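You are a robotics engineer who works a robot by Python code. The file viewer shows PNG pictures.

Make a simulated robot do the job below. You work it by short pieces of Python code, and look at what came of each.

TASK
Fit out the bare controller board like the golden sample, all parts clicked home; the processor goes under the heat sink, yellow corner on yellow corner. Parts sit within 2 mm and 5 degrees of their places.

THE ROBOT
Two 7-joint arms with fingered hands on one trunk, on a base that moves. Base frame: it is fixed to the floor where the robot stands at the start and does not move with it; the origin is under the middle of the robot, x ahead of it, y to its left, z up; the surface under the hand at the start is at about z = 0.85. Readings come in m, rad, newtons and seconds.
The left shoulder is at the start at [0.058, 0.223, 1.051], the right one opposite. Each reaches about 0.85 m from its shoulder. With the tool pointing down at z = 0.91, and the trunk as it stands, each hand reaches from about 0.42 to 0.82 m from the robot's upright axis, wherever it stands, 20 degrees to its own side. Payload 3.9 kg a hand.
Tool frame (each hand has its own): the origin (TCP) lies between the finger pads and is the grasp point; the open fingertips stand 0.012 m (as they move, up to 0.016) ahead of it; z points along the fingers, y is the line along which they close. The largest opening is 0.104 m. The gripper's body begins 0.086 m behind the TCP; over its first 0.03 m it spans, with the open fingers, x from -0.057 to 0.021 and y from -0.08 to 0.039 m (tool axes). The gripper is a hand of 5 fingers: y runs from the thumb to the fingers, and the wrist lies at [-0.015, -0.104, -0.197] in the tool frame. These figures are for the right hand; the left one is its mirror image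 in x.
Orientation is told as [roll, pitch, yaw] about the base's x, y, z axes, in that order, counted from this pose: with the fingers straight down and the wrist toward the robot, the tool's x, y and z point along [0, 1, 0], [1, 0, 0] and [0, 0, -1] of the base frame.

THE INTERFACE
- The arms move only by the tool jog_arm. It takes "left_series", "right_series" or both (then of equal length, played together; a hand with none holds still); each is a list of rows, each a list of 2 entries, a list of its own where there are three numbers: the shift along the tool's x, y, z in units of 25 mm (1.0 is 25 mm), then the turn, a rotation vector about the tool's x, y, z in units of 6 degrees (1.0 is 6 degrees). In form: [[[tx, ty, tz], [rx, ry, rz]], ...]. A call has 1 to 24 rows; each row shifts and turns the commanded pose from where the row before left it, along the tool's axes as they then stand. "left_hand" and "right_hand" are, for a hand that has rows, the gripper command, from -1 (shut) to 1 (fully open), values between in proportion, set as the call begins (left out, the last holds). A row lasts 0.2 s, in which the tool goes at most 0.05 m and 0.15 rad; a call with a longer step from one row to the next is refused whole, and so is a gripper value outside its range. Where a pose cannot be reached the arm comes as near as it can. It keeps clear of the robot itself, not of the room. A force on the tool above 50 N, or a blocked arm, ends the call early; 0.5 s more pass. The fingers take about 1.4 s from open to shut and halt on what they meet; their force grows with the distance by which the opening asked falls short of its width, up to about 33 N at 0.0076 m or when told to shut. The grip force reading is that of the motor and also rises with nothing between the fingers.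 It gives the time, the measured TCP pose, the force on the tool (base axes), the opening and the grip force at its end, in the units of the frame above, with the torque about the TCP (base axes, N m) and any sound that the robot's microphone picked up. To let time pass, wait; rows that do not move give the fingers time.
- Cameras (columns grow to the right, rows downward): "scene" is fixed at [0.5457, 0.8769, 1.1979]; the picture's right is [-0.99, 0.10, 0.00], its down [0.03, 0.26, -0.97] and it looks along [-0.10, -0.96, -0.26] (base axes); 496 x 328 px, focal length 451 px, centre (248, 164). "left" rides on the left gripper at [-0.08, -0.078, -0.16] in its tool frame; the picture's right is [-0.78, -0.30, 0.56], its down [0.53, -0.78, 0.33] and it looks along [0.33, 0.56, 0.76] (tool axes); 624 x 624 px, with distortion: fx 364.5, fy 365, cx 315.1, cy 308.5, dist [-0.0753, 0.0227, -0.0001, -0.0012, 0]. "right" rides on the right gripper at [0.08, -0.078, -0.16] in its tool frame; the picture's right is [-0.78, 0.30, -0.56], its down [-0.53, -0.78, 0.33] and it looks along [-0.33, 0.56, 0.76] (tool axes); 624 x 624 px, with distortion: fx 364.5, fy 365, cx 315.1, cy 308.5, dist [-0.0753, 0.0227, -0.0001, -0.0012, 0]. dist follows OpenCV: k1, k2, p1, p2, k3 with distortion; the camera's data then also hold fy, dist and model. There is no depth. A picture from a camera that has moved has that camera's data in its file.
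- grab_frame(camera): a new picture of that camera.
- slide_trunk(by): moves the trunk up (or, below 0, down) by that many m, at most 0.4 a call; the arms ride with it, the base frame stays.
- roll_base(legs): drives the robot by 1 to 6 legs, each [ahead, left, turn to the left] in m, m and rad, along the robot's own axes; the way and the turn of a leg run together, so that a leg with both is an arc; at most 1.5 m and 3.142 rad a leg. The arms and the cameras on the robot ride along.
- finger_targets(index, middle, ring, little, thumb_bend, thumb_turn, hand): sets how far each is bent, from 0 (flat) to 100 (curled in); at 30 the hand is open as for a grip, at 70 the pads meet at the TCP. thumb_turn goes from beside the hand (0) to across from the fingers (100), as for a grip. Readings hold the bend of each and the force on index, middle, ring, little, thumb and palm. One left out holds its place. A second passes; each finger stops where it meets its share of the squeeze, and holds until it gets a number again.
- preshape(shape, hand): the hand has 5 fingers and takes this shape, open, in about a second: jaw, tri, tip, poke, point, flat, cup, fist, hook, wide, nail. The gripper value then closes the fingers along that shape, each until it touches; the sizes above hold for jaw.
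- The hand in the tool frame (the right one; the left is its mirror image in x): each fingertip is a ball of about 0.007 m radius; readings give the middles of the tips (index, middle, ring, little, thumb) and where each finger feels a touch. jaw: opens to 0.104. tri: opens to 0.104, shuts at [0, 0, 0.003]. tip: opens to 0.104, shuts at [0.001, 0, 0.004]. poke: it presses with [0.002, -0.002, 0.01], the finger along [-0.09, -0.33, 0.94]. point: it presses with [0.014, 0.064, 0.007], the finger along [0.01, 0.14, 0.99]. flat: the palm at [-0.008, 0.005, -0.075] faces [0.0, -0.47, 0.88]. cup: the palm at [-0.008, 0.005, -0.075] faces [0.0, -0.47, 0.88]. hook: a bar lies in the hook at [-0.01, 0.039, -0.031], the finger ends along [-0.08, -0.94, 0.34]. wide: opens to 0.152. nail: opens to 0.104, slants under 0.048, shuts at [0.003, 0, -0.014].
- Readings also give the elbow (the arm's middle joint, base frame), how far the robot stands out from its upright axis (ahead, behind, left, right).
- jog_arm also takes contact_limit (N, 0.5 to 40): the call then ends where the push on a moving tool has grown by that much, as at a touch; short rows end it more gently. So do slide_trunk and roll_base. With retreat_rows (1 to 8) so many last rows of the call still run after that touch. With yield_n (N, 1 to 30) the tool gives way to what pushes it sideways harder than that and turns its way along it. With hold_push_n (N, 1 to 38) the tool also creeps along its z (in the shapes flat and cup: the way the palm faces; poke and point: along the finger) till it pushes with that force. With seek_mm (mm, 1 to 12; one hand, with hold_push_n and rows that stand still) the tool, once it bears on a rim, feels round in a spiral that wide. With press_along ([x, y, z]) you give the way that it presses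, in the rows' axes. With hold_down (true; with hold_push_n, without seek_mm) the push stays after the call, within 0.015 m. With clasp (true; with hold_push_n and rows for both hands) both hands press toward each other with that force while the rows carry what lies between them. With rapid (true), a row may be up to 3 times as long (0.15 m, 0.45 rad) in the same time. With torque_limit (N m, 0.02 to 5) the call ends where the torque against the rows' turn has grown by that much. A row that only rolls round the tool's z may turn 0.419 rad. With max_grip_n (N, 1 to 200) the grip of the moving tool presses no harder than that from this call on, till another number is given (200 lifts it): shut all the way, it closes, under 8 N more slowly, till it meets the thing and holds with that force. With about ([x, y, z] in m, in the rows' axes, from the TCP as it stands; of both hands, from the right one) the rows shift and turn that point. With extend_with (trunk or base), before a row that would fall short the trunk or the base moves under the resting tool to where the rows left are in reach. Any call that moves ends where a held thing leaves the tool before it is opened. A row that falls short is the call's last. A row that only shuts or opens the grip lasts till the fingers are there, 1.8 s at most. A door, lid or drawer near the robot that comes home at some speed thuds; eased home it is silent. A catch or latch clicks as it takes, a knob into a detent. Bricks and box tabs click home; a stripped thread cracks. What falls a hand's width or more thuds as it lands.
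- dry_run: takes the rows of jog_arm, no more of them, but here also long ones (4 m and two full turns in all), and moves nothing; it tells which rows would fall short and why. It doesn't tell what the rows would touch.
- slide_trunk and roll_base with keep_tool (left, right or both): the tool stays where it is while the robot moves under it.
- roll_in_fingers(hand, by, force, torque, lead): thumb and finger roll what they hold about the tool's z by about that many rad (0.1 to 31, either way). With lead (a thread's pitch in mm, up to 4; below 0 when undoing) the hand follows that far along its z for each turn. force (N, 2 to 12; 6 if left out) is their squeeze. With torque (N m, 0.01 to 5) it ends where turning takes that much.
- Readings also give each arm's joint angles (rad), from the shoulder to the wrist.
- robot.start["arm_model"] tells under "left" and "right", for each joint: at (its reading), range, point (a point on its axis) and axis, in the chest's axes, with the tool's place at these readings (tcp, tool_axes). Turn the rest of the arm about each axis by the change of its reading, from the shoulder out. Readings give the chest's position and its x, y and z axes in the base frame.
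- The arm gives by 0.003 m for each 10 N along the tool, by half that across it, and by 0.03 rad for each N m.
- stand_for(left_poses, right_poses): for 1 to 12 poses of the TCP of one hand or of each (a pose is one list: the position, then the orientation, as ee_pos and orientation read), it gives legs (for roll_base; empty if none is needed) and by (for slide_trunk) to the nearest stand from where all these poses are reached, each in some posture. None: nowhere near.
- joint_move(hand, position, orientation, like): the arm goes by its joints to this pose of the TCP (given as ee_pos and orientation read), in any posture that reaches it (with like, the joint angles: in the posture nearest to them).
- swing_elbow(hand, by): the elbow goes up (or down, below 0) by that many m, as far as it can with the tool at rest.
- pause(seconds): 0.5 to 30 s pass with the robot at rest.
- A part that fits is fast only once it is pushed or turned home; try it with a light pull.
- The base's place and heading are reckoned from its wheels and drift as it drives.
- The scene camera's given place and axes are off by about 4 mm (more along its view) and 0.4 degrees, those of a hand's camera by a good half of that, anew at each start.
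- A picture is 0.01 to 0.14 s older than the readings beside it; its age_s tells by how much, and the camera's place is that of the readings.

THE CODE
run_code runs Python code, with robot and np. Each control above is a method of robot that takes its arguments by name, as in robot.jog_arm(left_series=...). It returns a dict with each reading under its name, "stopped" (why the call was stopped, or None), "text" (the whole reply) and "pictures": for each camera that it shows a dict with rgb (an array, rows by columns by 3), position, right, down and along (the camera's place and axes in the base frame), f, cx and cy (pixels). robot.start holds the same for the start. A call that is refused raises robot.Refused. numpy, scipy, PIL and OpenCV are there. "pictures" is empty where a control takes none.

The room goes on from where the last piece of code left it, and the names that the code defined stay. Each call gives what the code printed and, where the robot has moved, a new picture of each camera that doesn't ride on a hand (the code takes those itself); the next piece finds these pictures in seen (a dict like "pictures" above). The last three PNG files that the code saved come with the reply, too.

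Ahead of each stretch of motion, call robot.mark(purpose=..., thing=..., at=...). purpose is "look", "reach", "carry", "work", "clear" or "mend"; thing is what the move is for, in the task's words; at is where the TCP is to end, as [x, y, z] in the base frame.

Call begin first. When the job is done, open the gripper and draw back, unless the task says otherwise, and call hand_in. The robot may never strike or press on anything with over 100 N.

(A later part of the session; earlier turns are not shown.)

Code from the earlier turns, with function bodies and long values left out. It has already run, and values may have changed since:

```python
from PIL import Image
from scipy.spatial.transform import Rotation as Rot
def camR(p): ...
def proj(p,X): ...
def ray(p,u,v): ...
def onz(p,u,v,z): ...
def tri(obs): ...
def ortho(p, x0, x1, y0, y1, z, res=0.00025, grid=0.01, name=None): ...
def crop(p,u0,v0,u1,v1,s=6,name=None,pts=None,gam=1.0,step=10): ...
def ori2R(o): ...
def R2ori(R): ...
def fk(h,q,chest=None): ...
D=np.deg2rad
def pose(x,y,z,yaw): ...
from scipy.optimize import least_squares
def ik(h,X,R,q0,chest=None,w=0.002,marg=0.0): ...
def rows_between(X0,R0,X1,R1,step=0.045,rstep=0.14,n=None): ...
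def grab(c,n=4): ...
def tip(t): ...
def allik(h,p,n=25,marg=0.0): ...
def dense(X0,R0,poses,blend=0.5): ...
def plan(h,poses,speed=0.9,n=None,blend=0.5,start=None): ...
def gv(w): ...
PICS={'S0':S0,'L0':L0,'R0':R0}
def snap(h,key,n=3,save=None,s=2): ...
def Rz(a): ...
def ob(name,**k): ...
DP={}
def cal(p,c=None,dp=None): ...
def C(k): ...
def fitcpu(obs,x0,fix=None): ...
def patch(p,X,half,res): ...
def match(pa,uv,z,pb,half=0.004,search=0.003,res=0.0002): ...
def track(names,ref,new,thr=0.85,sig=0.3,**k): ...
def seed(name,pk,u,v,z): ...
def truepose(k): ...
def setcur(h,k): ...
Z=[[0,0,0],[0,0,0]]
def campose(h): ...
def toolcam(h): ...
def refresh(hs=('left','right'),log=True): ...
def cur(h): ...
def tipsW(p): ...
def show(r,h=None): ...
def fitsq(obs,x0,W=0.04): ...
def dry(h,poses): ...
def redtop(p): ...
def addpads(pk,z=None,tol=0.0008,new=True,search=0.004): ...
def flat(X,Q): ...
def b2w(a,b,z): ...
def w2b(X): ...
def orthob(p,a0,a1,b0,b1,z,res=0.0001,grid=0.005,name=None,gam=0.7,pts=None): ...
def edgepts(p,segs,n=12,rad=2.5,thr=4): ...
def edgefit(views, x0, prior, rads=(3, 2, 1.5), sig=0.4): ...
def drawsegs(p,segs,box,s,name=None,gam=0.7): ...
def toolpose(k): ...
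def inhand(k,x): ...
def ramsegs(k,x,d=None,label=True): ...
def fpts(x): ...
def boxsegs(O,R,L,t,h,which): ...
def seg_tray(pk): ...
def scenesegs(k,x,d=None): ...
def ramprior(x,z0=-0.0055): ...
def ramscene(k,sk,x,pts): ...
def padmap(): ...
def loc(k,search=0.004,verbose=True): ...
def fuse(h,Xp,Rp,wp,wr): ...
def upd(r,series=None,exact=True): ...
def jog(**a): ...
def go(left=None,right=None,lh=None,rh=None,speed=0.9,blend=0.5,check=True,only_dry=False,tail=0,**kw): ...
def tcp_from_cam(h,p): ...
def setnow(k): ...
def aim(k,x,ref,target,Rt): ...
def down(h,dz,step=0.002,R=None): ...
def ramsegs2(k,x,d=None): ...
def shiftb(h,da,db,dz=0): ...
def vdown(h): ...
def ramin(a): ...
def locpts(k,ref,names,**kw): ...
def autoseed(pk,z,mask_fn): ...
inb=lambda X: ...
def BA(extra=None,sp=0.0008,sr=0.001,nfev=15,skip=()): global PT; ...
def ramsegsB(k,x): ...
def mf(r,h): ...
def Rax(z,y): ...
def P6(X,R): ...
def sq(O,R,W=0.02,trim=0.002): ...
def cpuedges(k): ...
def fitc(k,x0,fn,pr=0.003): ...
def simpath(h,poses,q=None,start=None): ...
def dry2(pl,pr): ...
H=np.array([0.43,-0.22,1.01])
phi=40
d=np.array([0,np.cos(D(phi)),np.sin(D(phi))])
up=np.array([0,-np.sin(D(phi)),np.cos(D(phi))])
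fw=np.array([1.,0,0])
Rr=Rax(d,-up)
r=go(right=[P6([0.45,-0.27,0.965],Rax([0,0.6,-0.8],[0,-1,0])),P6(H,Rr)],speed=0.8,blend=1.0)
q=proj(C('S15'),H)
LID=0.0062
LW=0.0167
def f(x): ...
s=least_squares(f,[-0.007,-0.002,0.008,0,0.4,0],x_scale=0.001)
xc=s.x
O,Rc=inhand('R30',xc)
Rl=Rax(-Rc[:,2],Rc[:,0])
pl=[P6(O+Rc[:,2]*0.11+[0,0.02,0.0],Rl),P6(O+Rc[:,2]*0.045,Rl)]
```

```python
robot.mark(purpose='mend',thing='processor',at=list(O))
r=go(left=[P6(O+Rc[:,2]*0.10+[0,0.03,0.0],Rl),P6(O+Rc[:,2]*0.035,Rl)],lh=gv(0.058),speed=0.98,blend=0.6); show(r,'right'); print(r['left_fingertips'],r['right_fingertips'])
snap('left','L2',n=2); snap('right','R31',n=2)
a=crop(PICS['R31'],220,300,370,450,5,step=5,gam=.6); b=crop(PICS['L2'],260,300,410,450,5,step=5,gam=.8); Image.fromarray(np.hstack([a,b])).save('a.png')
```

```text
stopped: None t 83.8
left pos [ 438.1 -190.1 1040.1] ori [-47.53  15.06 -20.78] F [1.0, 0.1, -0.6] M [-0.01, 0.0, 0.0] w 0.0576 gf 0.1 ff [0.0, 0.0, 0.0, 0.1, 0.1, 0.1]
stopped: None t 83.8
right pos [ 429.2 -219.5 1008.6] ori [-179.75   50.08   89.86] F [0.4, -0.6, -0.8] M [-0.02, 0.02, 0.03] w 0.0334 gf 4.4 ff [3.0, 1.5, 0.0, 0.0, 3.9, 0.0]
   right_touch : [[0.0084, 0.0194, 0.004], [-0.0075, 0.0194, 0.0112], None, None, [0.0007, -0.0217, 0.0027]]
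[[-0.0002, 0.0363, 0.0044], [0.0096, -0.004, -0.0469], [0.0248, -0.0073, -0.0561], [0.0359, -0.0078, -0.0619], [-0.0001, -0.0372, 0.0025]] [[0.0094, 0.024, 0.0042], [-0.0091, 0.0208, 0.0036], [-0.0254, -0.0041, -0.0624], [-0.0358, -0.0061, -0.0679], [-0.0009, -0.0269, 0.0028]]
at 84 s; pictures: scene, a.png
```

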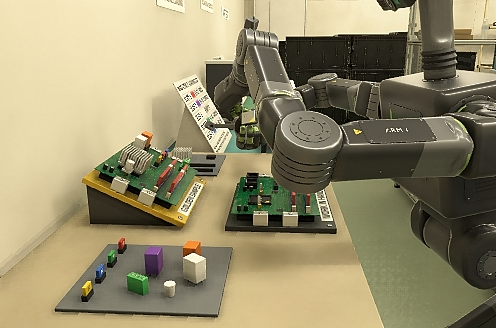

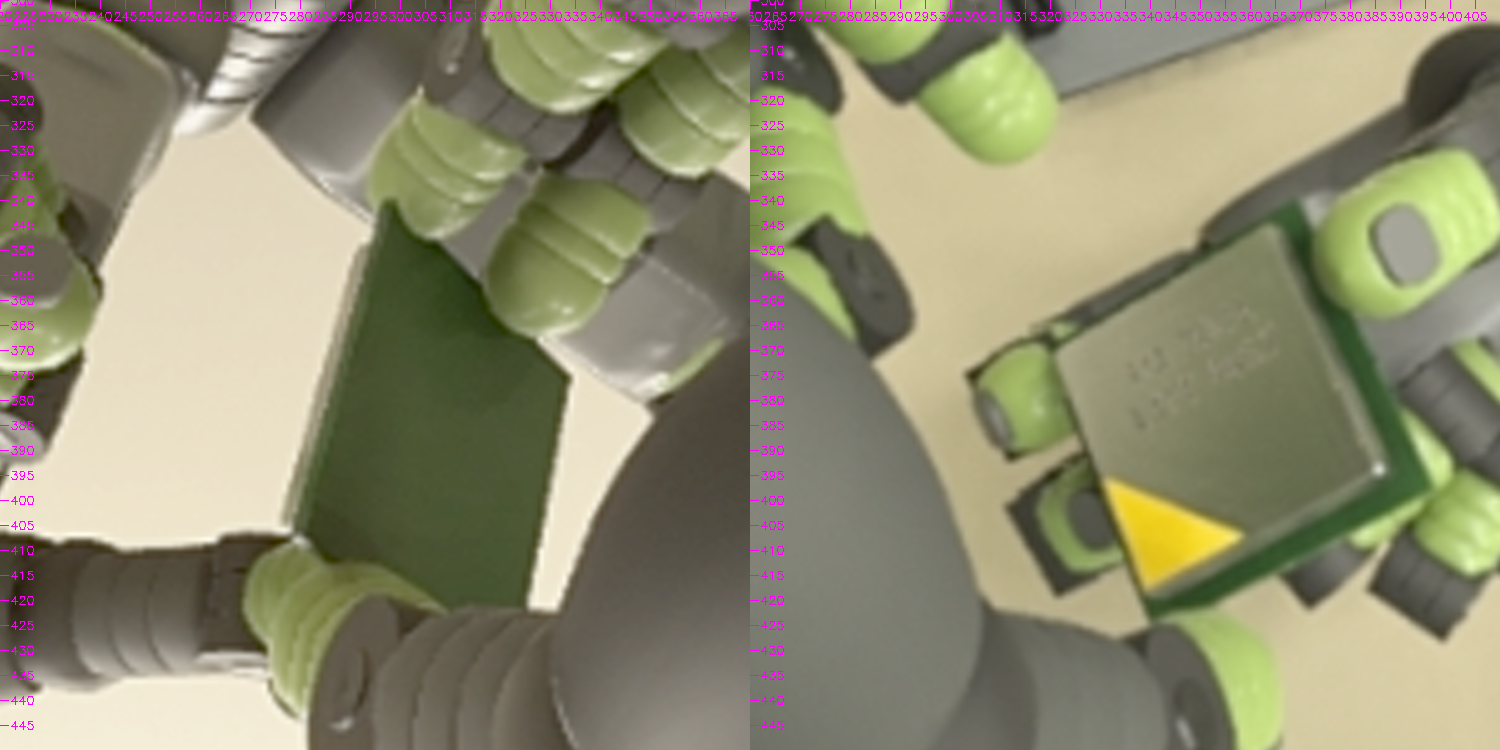

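```python
crop(PICS['L2'],295,305,410,440,9,'a.png',step=5,gam=.8,pts=list(tipsW(PICS['L2'])[[0,4]])+list(tipsW(PICS['R31'])[[0,1,4]]))
crop(C('R31'),195,320,350,445,8,'b.png',step=5,gam=.6,pts=list(tipsW(PICS['L2'])[[0,4]])+list(tipsW(PICS['R31'])[[0,1,4]]))
Image.fromarray(PICS['L2']['rgb']).resize((1248,1248),Image.LANCZOS).save('c.png')
```

```text
at 84 s; pictures: a.png, b.png, c.png
```

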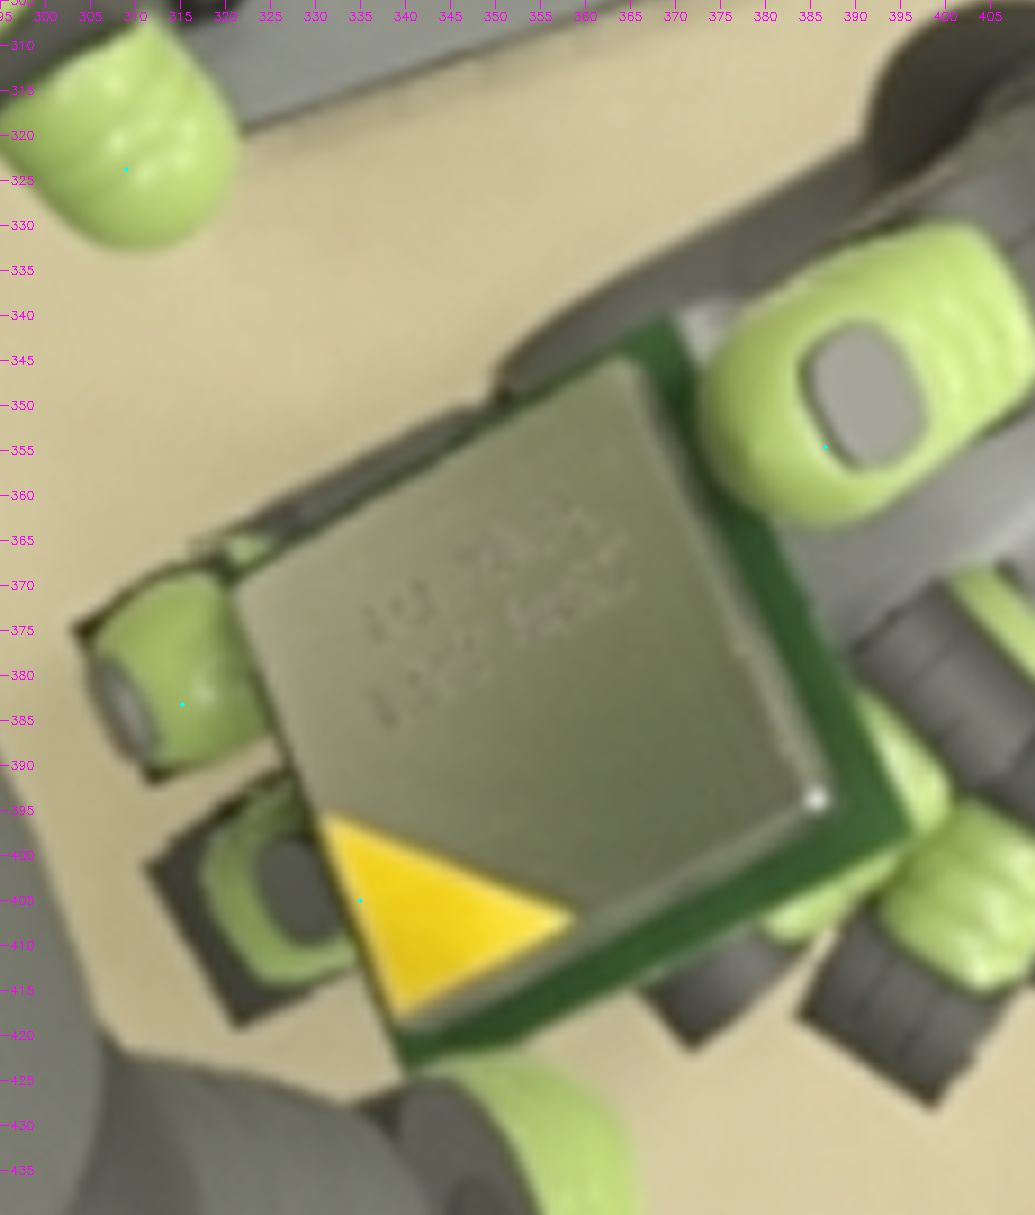

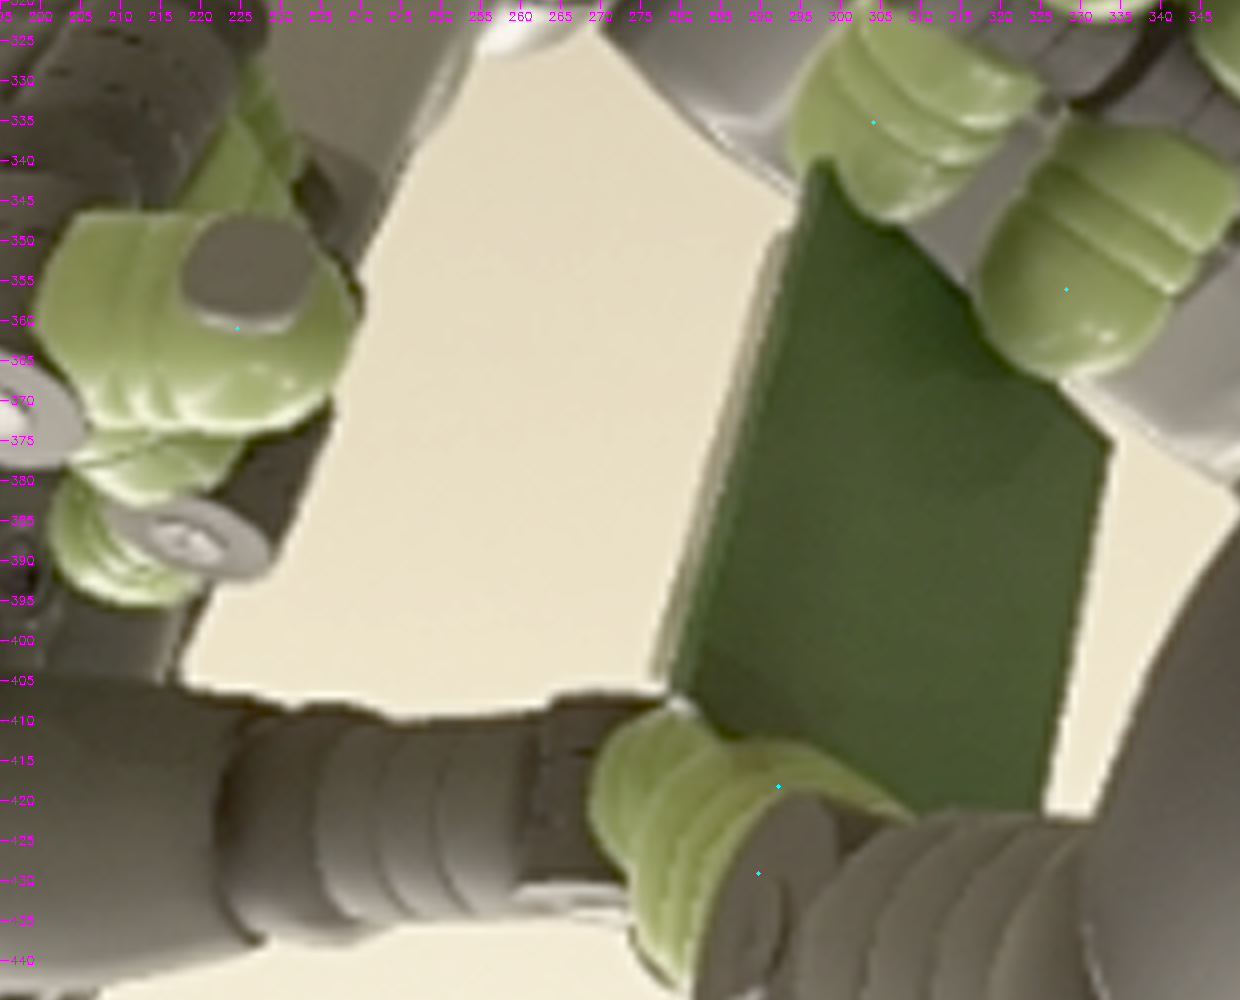

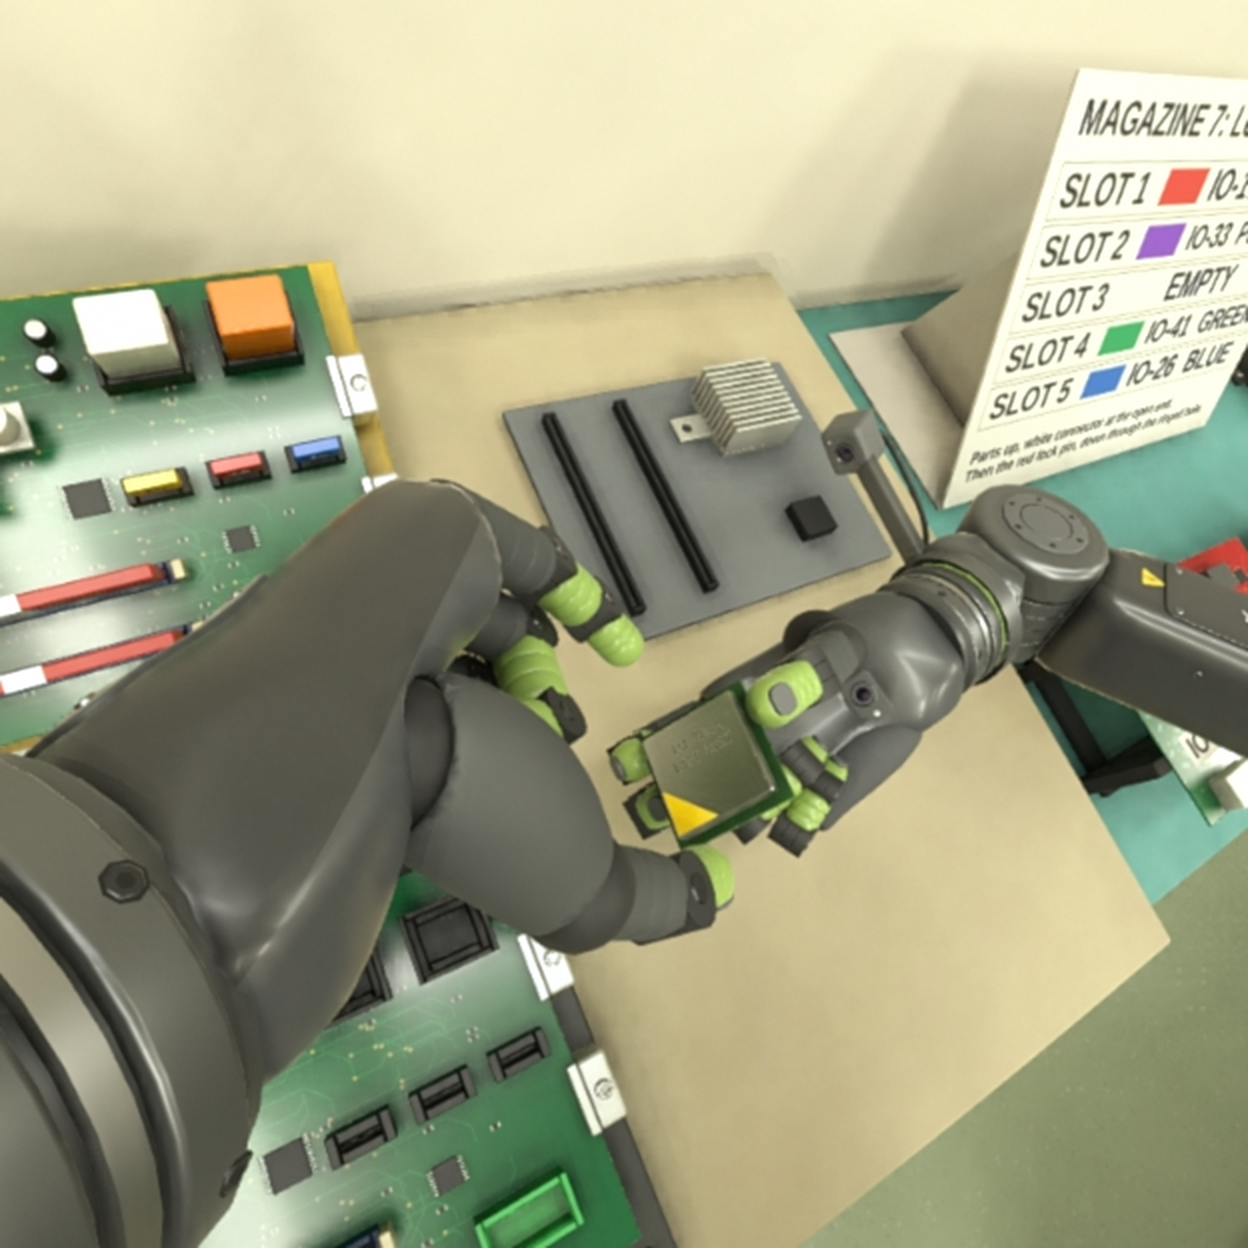

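```python
def handfit(kl,kr,obsL,obsR,edgeR,tipL_inR,tipR_inL,x0):
    TL,TR=tipsW(PICS[kl]),tipsW(PICS[kr])
    def mv(k,d,X): c=PICS[k]['position']; return c+d[:3]+Rot.from_rotvec(d[3:]).apply(X-c)
    def f(v):
        O=v[:3]; R=Rot.from_rotvec(v[3:6]).as_matrix()@x0[1]; dl,dr=v[6:12],v[12:18]; lid,lw=v[18:20]
        cl,cr=cal(PICS[kl],dp=dl),cal(PICS[kr],dp=dr); res=[]
        def Pt(sx,sy,kind): s,z={'lid':(lw,lid),'st':(0.02,0.0012),'sb':(0.02,0)}[kind]; return O+R@np.array([sx*s,sy*s,z])
        for q,uv in obsL: res+=list((proj(cl,Pt(*q))-uv)/0.5)
        for q,uv in obsR: res+=list((proj(cr,Pt(*q))-uv)/0.5)
        for q1,q2,uv in edgeR:
            e=proj(cr,np.array([Pt(*q1),Pt(*q2)])); t=(e[1]-e[0])/np.linalg.norm(e[1]-e[0]); res.append(np.cross(t,np.array(uv)-e[0])/0.5)
        for i,uv in tipL_inR: res+=list((proj(cr,mv(kl,dl,TL[i]))-uv)/1.5)
        for i,uv in tipR_inL: res+=list((proj(cl,mv(kr,dr,TR[i]))-uv)/1.3)
        return np.r_[res,dl/np.array([.001]*3+[.002]*3),dr/np.array([.001]*3+[.002]*3),(lid-0.006)/0.0005,(lw-0.0167)/0.0002]
    s=least_squares(f,np.r_[x0[0],np.zeros(15),0.006,0.0167],x_scale=0.001)
    sd=np.sqrt(np.diag(np.linalg.inv(s.jac.T@s.jac)))
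    DP[kl],DP[kr]=s.x[6:12],s.x[12:18]; O=s.x[:3]; R=Rot.from_rotvec(s.x[3:6]).as_matrix()@x0[1]
    print('res',np.round(s.fun,1)); print('dl',np.round(s.x[6:12]*1000,1),'dr',np.round(s.x[12:18]*1000,1),s.x[18:])
    X,Rt=toolpose(kl); print('cpu in left tool',np.round(Rt.T@(O-X)*1000,1),np.round(np.rad2deg(Rot.from_matrix(Rt.T@Rax(-R[:,2],R[:,0])).as_rotvec()),1))
    return O,R
oL=[((-1,1,'lid'),(339.4,418.5)),((1,1,'lid'),(320.6,369.5)),((1,-1,'lid'),(364.7,344.2)),((-1,-1,'lid'),(386.5,393.8)),((1,-1,'st'),(369.3,339.6)),((-1,-1,'sb'),(396.8,398)),((-1,1,'sb'),(340.3,424.6))]
oR=[((1,1,'sb'),(298.8,339.7)),((-1,1,'sb'),(334.2,375.4)),((1,-1,'sb'),(280.4,407.3))]
O,Rc=handfit('L2','R31',oL,oR,[((-1,1,'sb'),(-1,-1,'sb'),(325.2,421))],[(0,(226.3,360.3))],[(0,(314.7,378.8)),(4,(385.5,350.5)),(1,(329,402))],(O,Rc))
setnow('L2')
Xr,Rr_=toolpose('R31'); print('right tips in cpu frame',[np.round(Rc.T@(Xr+Rr_@t-O)*1000,1) for t in PICS['R31']['tips']])
```

```text
res [-1.   0.   0.7  0.1 -1.  -0.2 -0.1 -0.3  0.1 -1.6  0.3 -1.3  0.7  3.2 -0.4 -1.1 -0.6 -1.1  0.6  1.7  0.7 -0.3  1.6 -0.4  0.4 -0.8  0.6  3.5 -1.  -0.3 -0.4
  0.1 -0.2  0.8  0.6  0.3  0.4 -0.1  0.  -0.7 -0.8 -1.   0.4]
dl [-0.3 -0.4  0.1 -0.5  1.7  1.2] dr [ 0.3  0.4 -0.1  0.  -1.4 -1.6] [0.0055 0.0168]
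cpu in left tool [ 0.6  2.2 37.9] [-2.7  1.2  0.5]
right tips in cpu frame [array([15.2, 26. ,  1. ]), array([-1.6, 21.4, -6.2]), array([  9.2, -10.7, -70.1]), array([  1.7, -14. , -78.9]), array([  7.6, -25.4,   1.6])]
at 84 s; pictures: none, as the robot has not moved
```

```python
Rl=Rax(-Rc[:,2],Rc[:,0])
r=go(left=[P6(O+Rc[:,2]*0.018,Rl),P6(O+Rc[:,2]*0.0042,Rl)],lh=gv(0.053),speed=0.25,blend=0.1); show(r,'right'); print(r['left_fingertips'])
snap('left','L3',n=2); snap('right','R32',n=2)
crop(PICS['L3'],270,305,385,440,9,'a.png',step=5,gam=.8)
crop(C('R32'),230,320,350,445,9,'b.png',step=5,gam=.6,pts=list(tipsW(PICS['L3'])[[0,4]]));
```

```text
stopped: None t 84.9
left pos [ 424.6 -212.2 1016.6] ori [-45.99  12.86 -19.11] F [-0.3, 0.3, 0.2] M [-0.03, 0.03, 0.0] w 0.0524 gf 0.0 ff [0.0, 0.0, 0.1, 0.0, 0.0, 0.0]
stopped: None t 84.9
right pos [ 429.3 -219.6 1008.6] ori [-179.74   50.08   89.86] F [-0.2, -0.3, -0.4] M [0.02, 0.02, -0.01] w 0.0333 gf 4.2 ff [3.0, 1.7, 0.0, 0.0, 4.1, 0.1]
   right_touch : [[0.0091, 0.0195, 0.0039], [-0.0058, 0.0189, 0.0102], None, None, [0.0005, -0.0205, 0.0035]]
[[0.0007, 0.0327, 0.0046], [0.0096, -0.004, -0.0469], [0.0248, -0.0073, -0.0561], [0.0359, -0.0078, -0.0619], [0.0, -0.0337, 0.002]]
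at 85 s; pictures: scene, a.png, b.png
```

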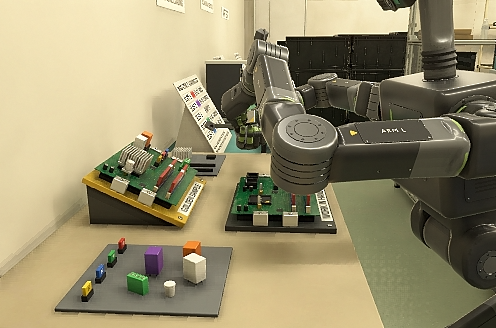

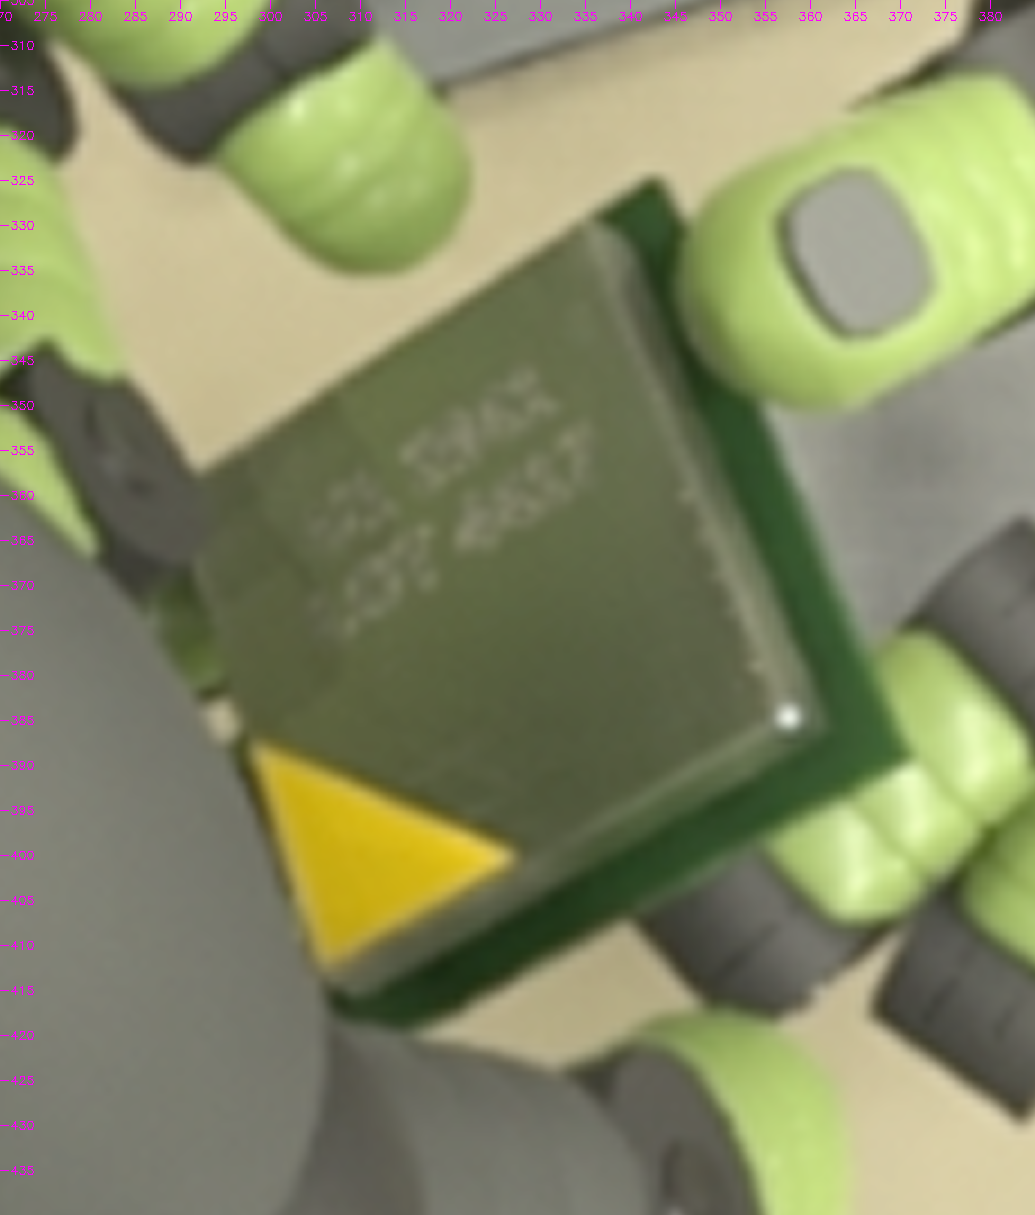

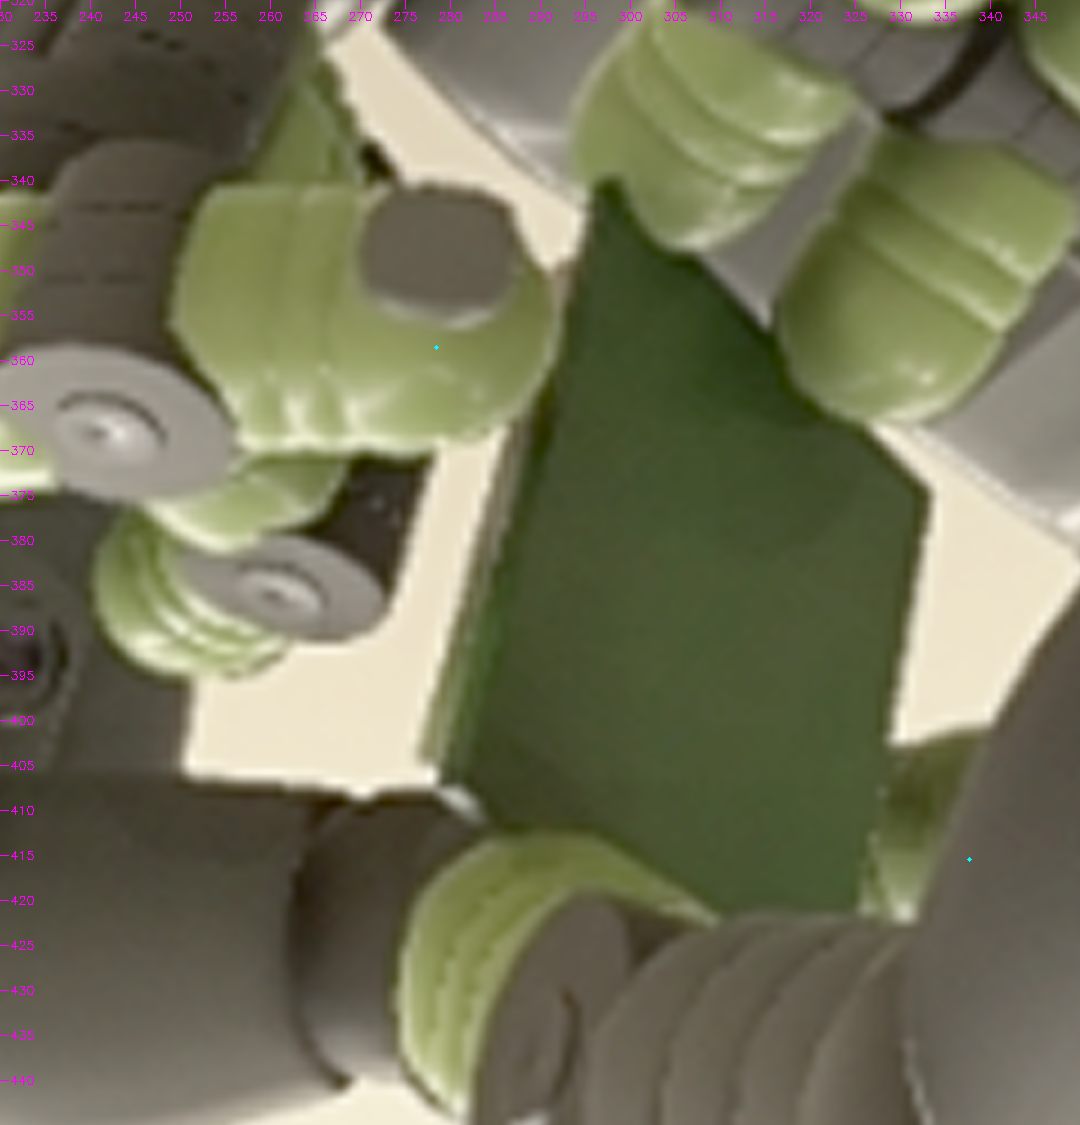

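```python
oL=[((-1,1,'lid'),(306,413.2)),((1,-1,'lid'),(335.6,329.4)),((-1,-1,'lid'),(358.2,384.9)),((1,-1,'st'),(343,324.2)),((-1,-1,'sb'),(371.2,389.3))]
oR=[((1,1,'sb'),(298.3,339.7)),((-1,1,'sb'),(333.6,375.0)),((1,-1,'sb'),(280.0,407.3))]
O,Rc=handfit('L3','R32',oL,oR,[((-1,1,'sb'),(-1,-1,'sb'),(325.6,420.5))],[(0,(277.5,355.5))],[(4,(359.5,336))],(O,Rc))
setnow('L3'); X,R=cur('left'); print('left tips in cpu frame',[np.round(Rc.T@(X+R@t-O)*1000,1) for t in PICS['L3']['tips'][[0,4]]])
print(proj(C('L3'),X+R@PICS['L3']['tips'][0]))
```

```text
res [ 0.2  1.5  0.1  0.4 -0.4 -1.  -0.1 -0.4  0.8 -0.1 -0.5 -1.   0.  -0.7  0.5  1.  -0.5  1.1  1.7  0.2  0.1 -0.1  0.2 -0.1  0.2  0.3  0.4  0.1 -0.2  0.1 -0.1
 -0.2 -0.4  0.1 -0.4]
dl [-0.1  0.2 -0.1  0.4  0.5  0.8] dr [ 0.1 -0.2  0.1 -0.1 -0.4 -0.8] [0.006  0.0166]
cpu in left tool [0.2 0.4 2.8] [-0.4 -0.  -0.2]
left tips in cpu frame [array([32.3,  0.4, -2. ]), array([-34.1,  -0.1,   1. ])]
[311.1611 326.9763]
at 85 s; pictures: none, as the robot has not moved
```

```python
row=[[0.0002/0.025,0.0004/0.025,-0.0007/0.025],[-1.0/6,0,0]]
r=jog(left_series=[row]+[Z]*7,left_hand=-1,max_grip_n=6); show(r); print(r['left_fingertips'],r['right_fingertips'])
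snap('left','L4',n=2); snap('right','R33',n=2)
a=crop(PICS['R33'],240,310,360,445,6,step=10,gam=.6); b=crop(PICS['L4'],270,310,390,445,6,step=10,gam=.8); Image.fromarray(np.hstack([a,b])).save('a.png')
```

```text
stopped: stopped in row 8 (left hand): the held thing left the tool; the commanded pose is now the measured one t 86.8
left pos [ 425.3 -213.2 1015.5] ori [-45.69  12.23 -18.3 ] F [-0.6, 0.4, 0.6] M [0.03, -0.01, -0.03] w 0.0193 gf 6.0 ff [0.0, 0.0, 0.0, 0.1, 0.0, 0.1]
right pos [ 429.4 -219.7 1008.6] ori [-179.74   50.08   89.87] F [0.4, -0.4, 1.1] M [0.01, -0.01, 0.03] w 0.0228 gf 5.6 ff [0.0, 0.0, 0.1, 0.1, 0.0, 0.0]
   left_mean force : [-0.32, -0.32, -0.19]
   left_touch : [[-0.008, 0.0086, 0.0028], None, None, None, None]
   right_mean force : [0.17, 0.21, -0.18]
   right_touch : [None, None, None, None, [0.0025, -0.0085, 0.0035]]
   heard : thud
   stopped in row 8 (left hand) : the held thing left the tool; the commanded pose is now the measured one
[[-0.0009, 0.0096, 0.0023], [0.0075, -0.0039, -0.0565], [0.0242, -0.0069, -0.0637], [0.0353, -0.0065, -0.0692], [-0.0019, -0.0138, 0.0025]] [[0.0078, 0.0147, 0.0028], [-0.0093, 0.0155, 0.0022], [-0.0248, -0.0043, -0.065], [-0.0378, -0.0056, -0.0687], [0.0, -0.015, 0.0022]]
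at 87 s; pictures: scene, a.png
```

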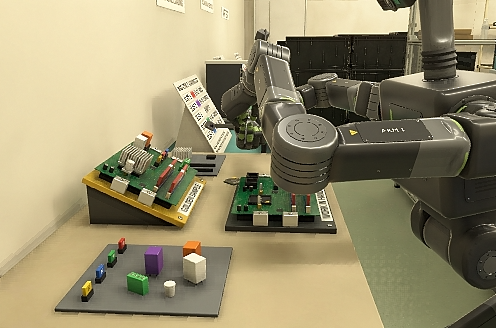

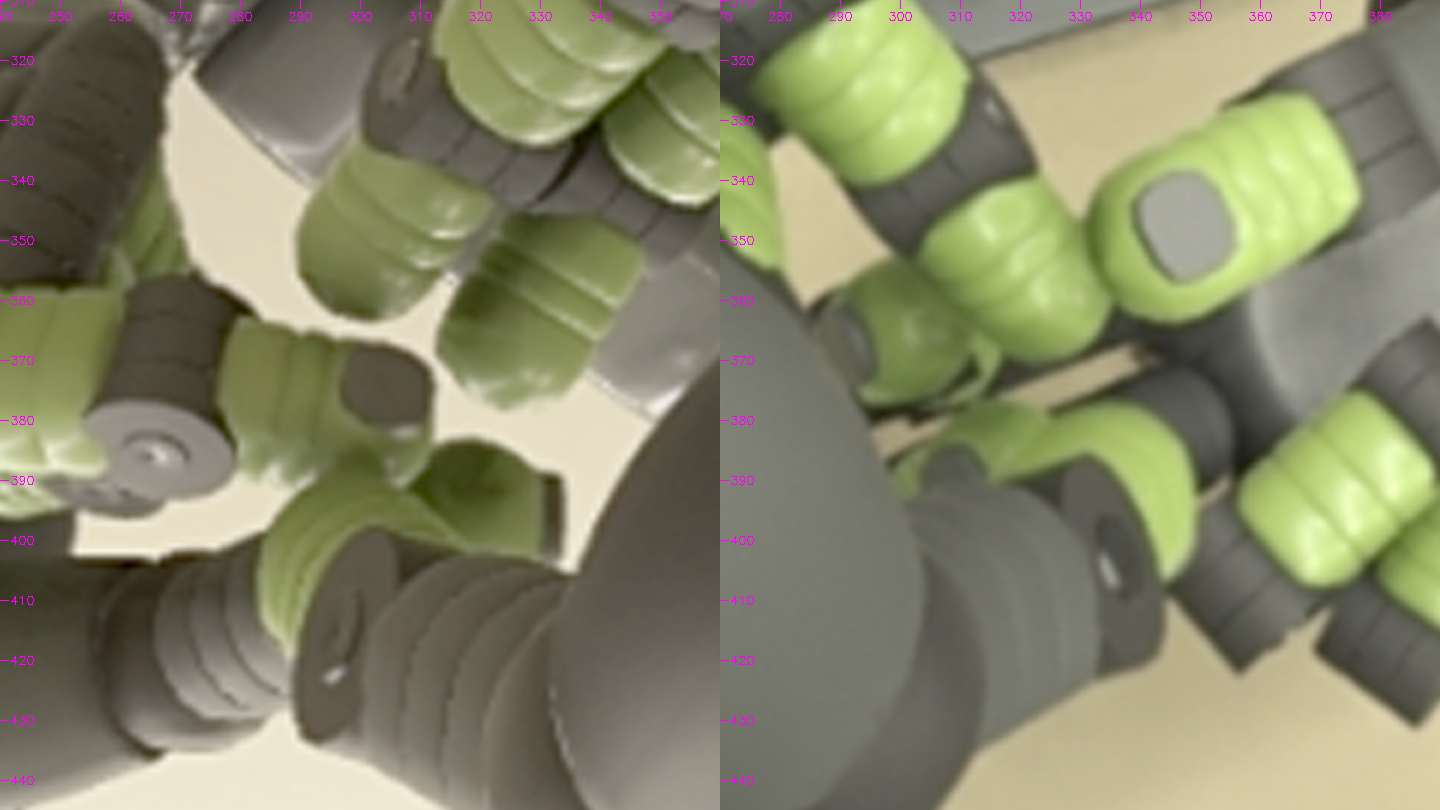

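```python
snap('scene','S16',8); crop(C('S16'),205,160,275,205,18,'a.png',step=5,gam=.8)
snap('left','L5',save='b.png'); snap('right','R34',save='c.png');
```

```text
at 88 s; pictures: a.png, b.png, c.png
```

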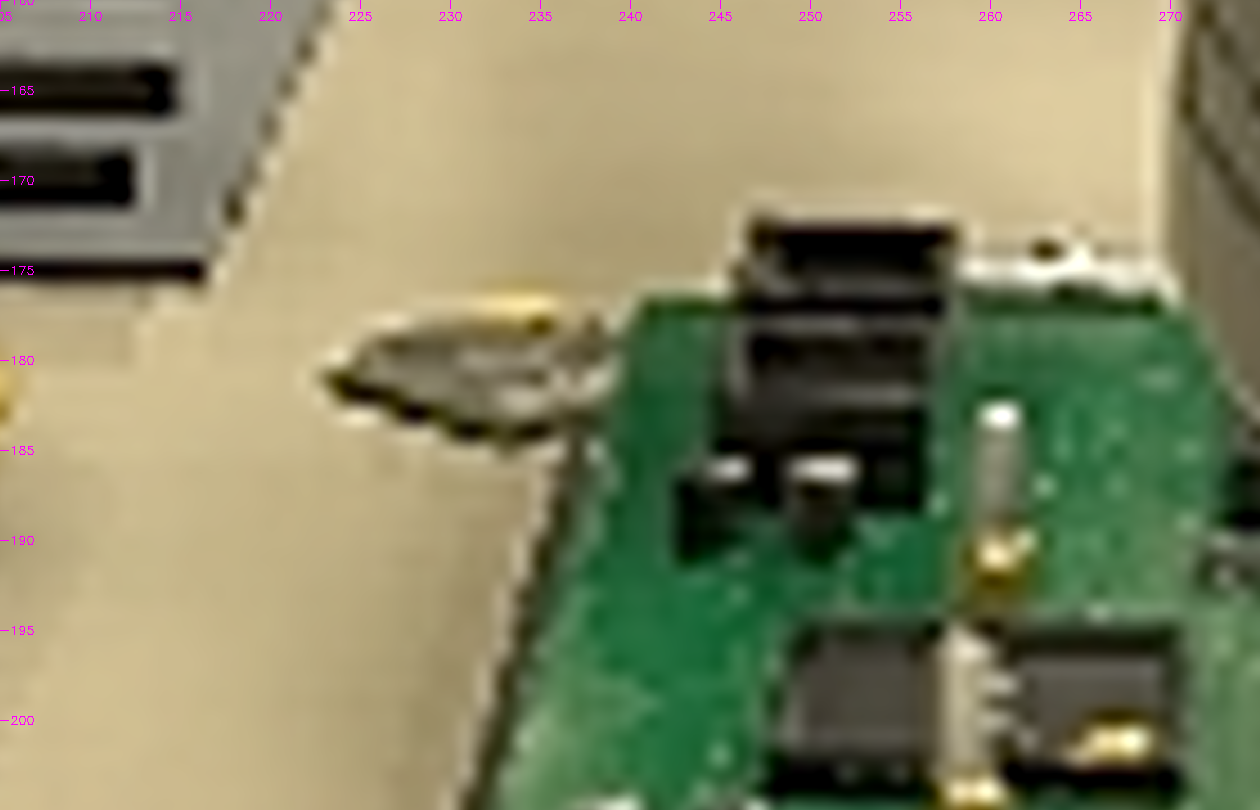

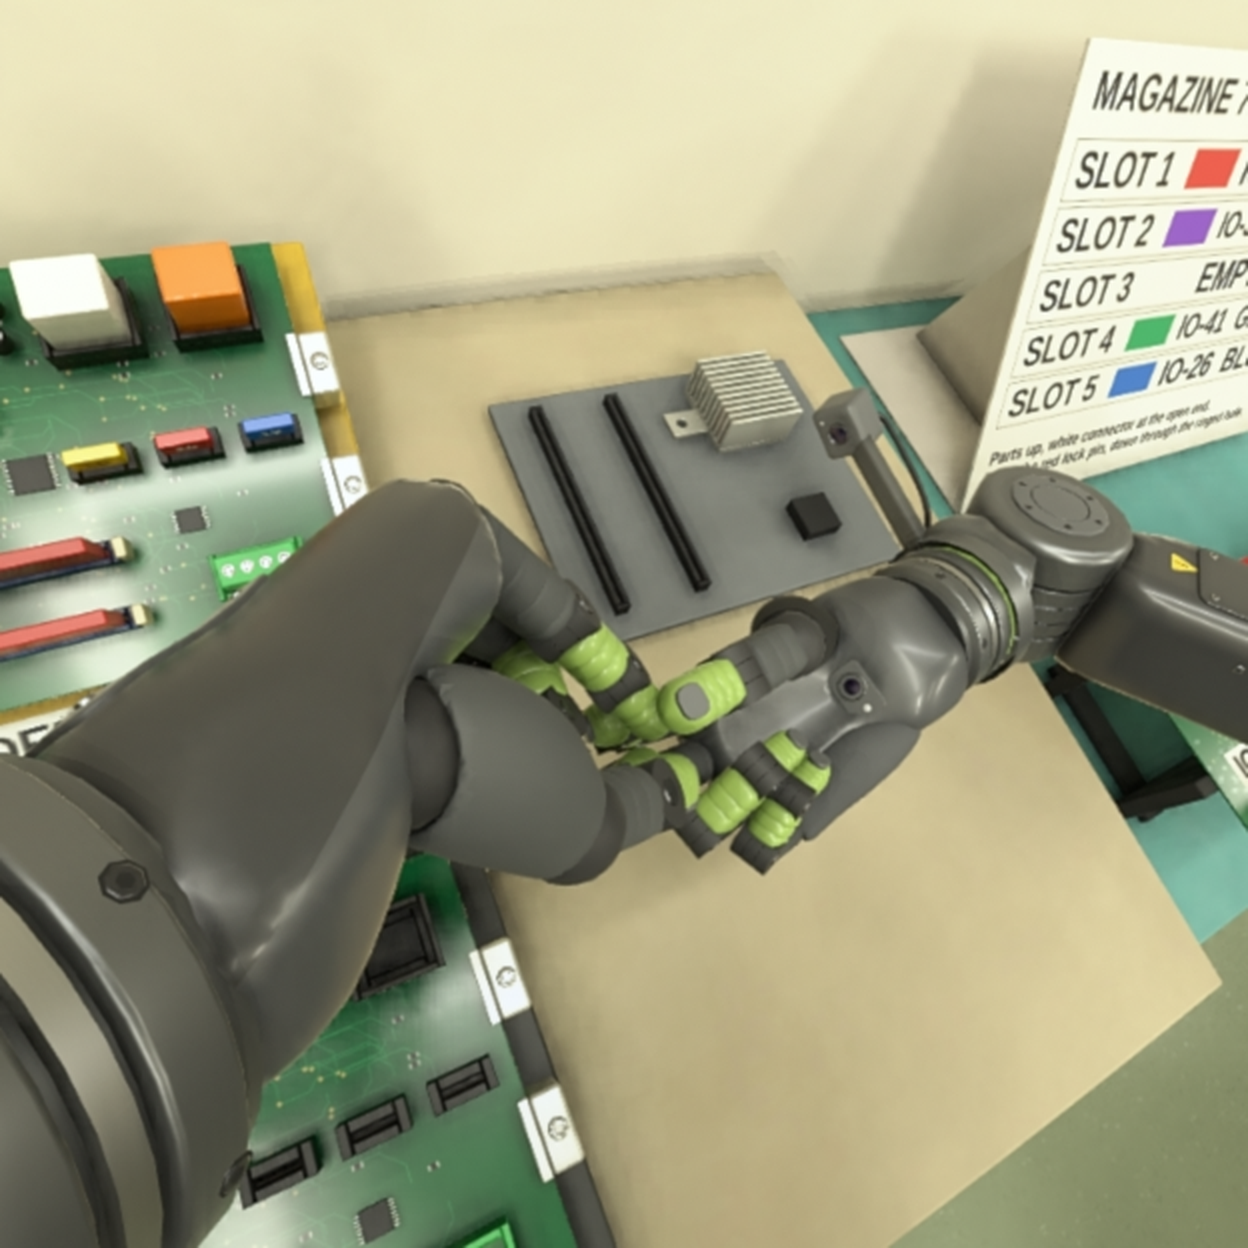

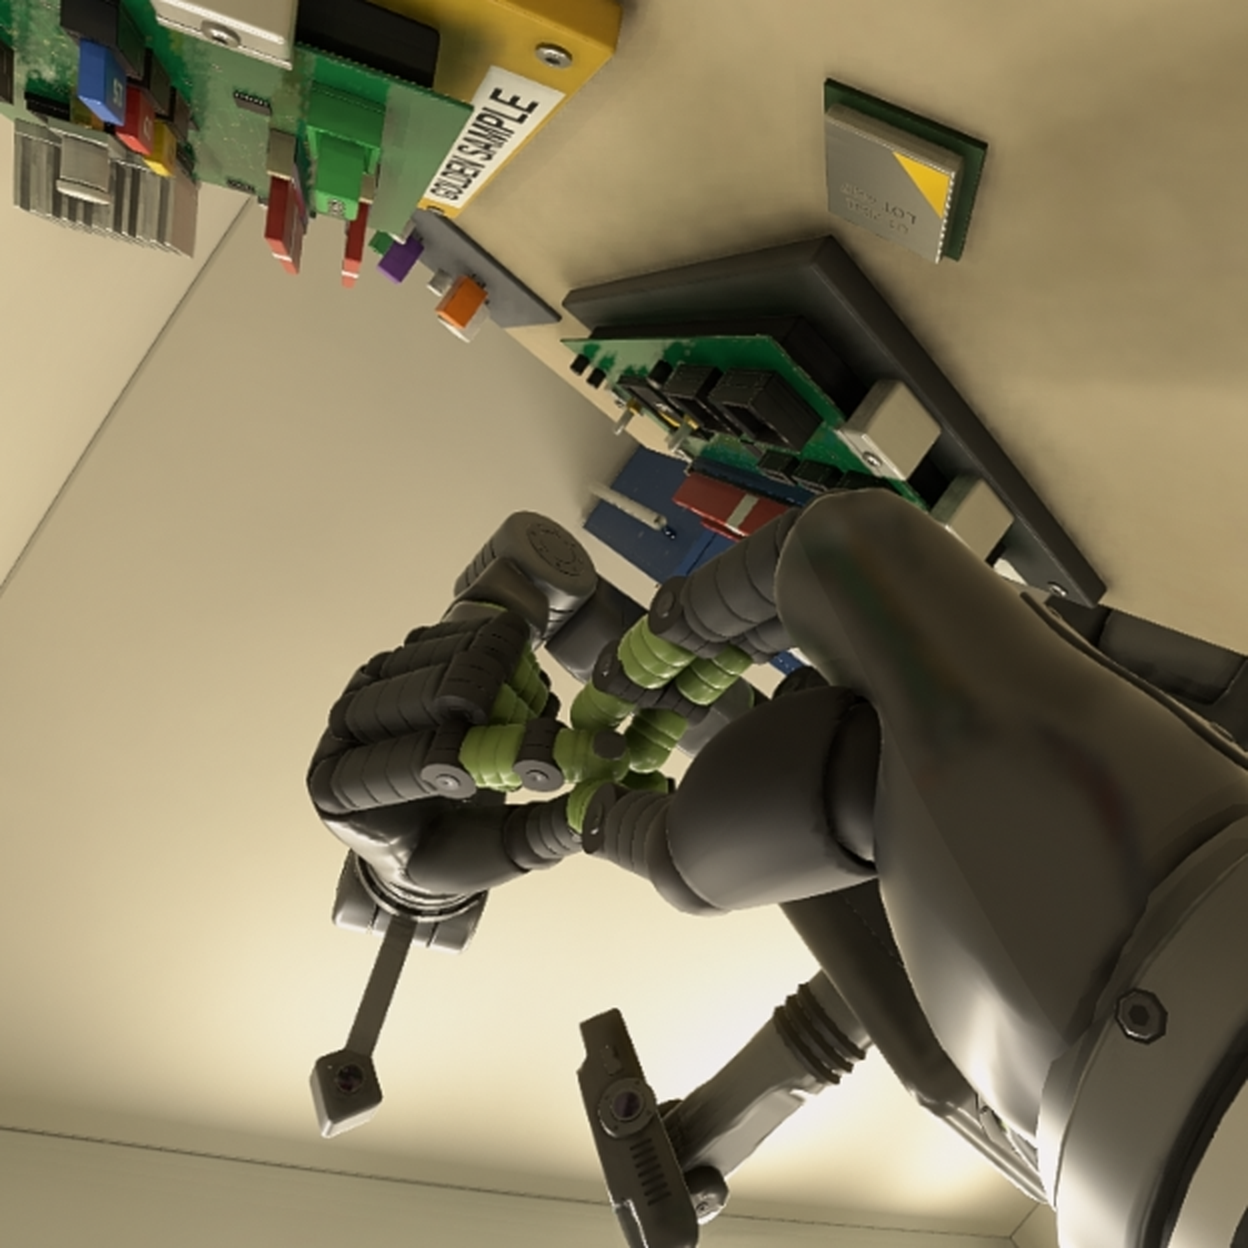

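```python
crop(PICS['R34'],395,25,510,145,9,'a.png',step=5,gam=.8)
DP['R34']=DP['R32'].copy(); c=C('R34')
ZT=0.8500
q=[onz(c,*uv,ZT) for uv in[(412.5,39.5),(494,71.5),(480.3,130)]]; print(np.round(q,4),np.linalg.norm(q[0]-q[1]),np.linalg.norm(q[2]-q[1]))
cc=(q[0]+q[2])/2; print('centre',cc,'yellow dir',np.rad2deg(np.arctan2(*(q[1]-cc)[1::-1])),w2b(cc),'fixture corner',w2b(onz(c,415.5,117,ZT)))
print(proj(C('S16'),np.array(q)))
```

```text
[[ 0.4886 -0.223   0.85  ]
 [ 0.4568 -0.2481  0.85  ]
 [ 0.4317 -0.2149  0.85  ]] 0.04050530395689597 0.041586576909205794
centre [ 0.4601 -0.219   0.85  ] yellow dir -96.5775906864147 [ 0.1068 -0.1731  0.85  ] fixture corner [ 0.0939 -0.1329  0.85  ]
[[222.8515 181.724 ]
 [234.5064 178.4458]
 [245.3446 181.9322]]
at 88 s; pictures: a.png
```

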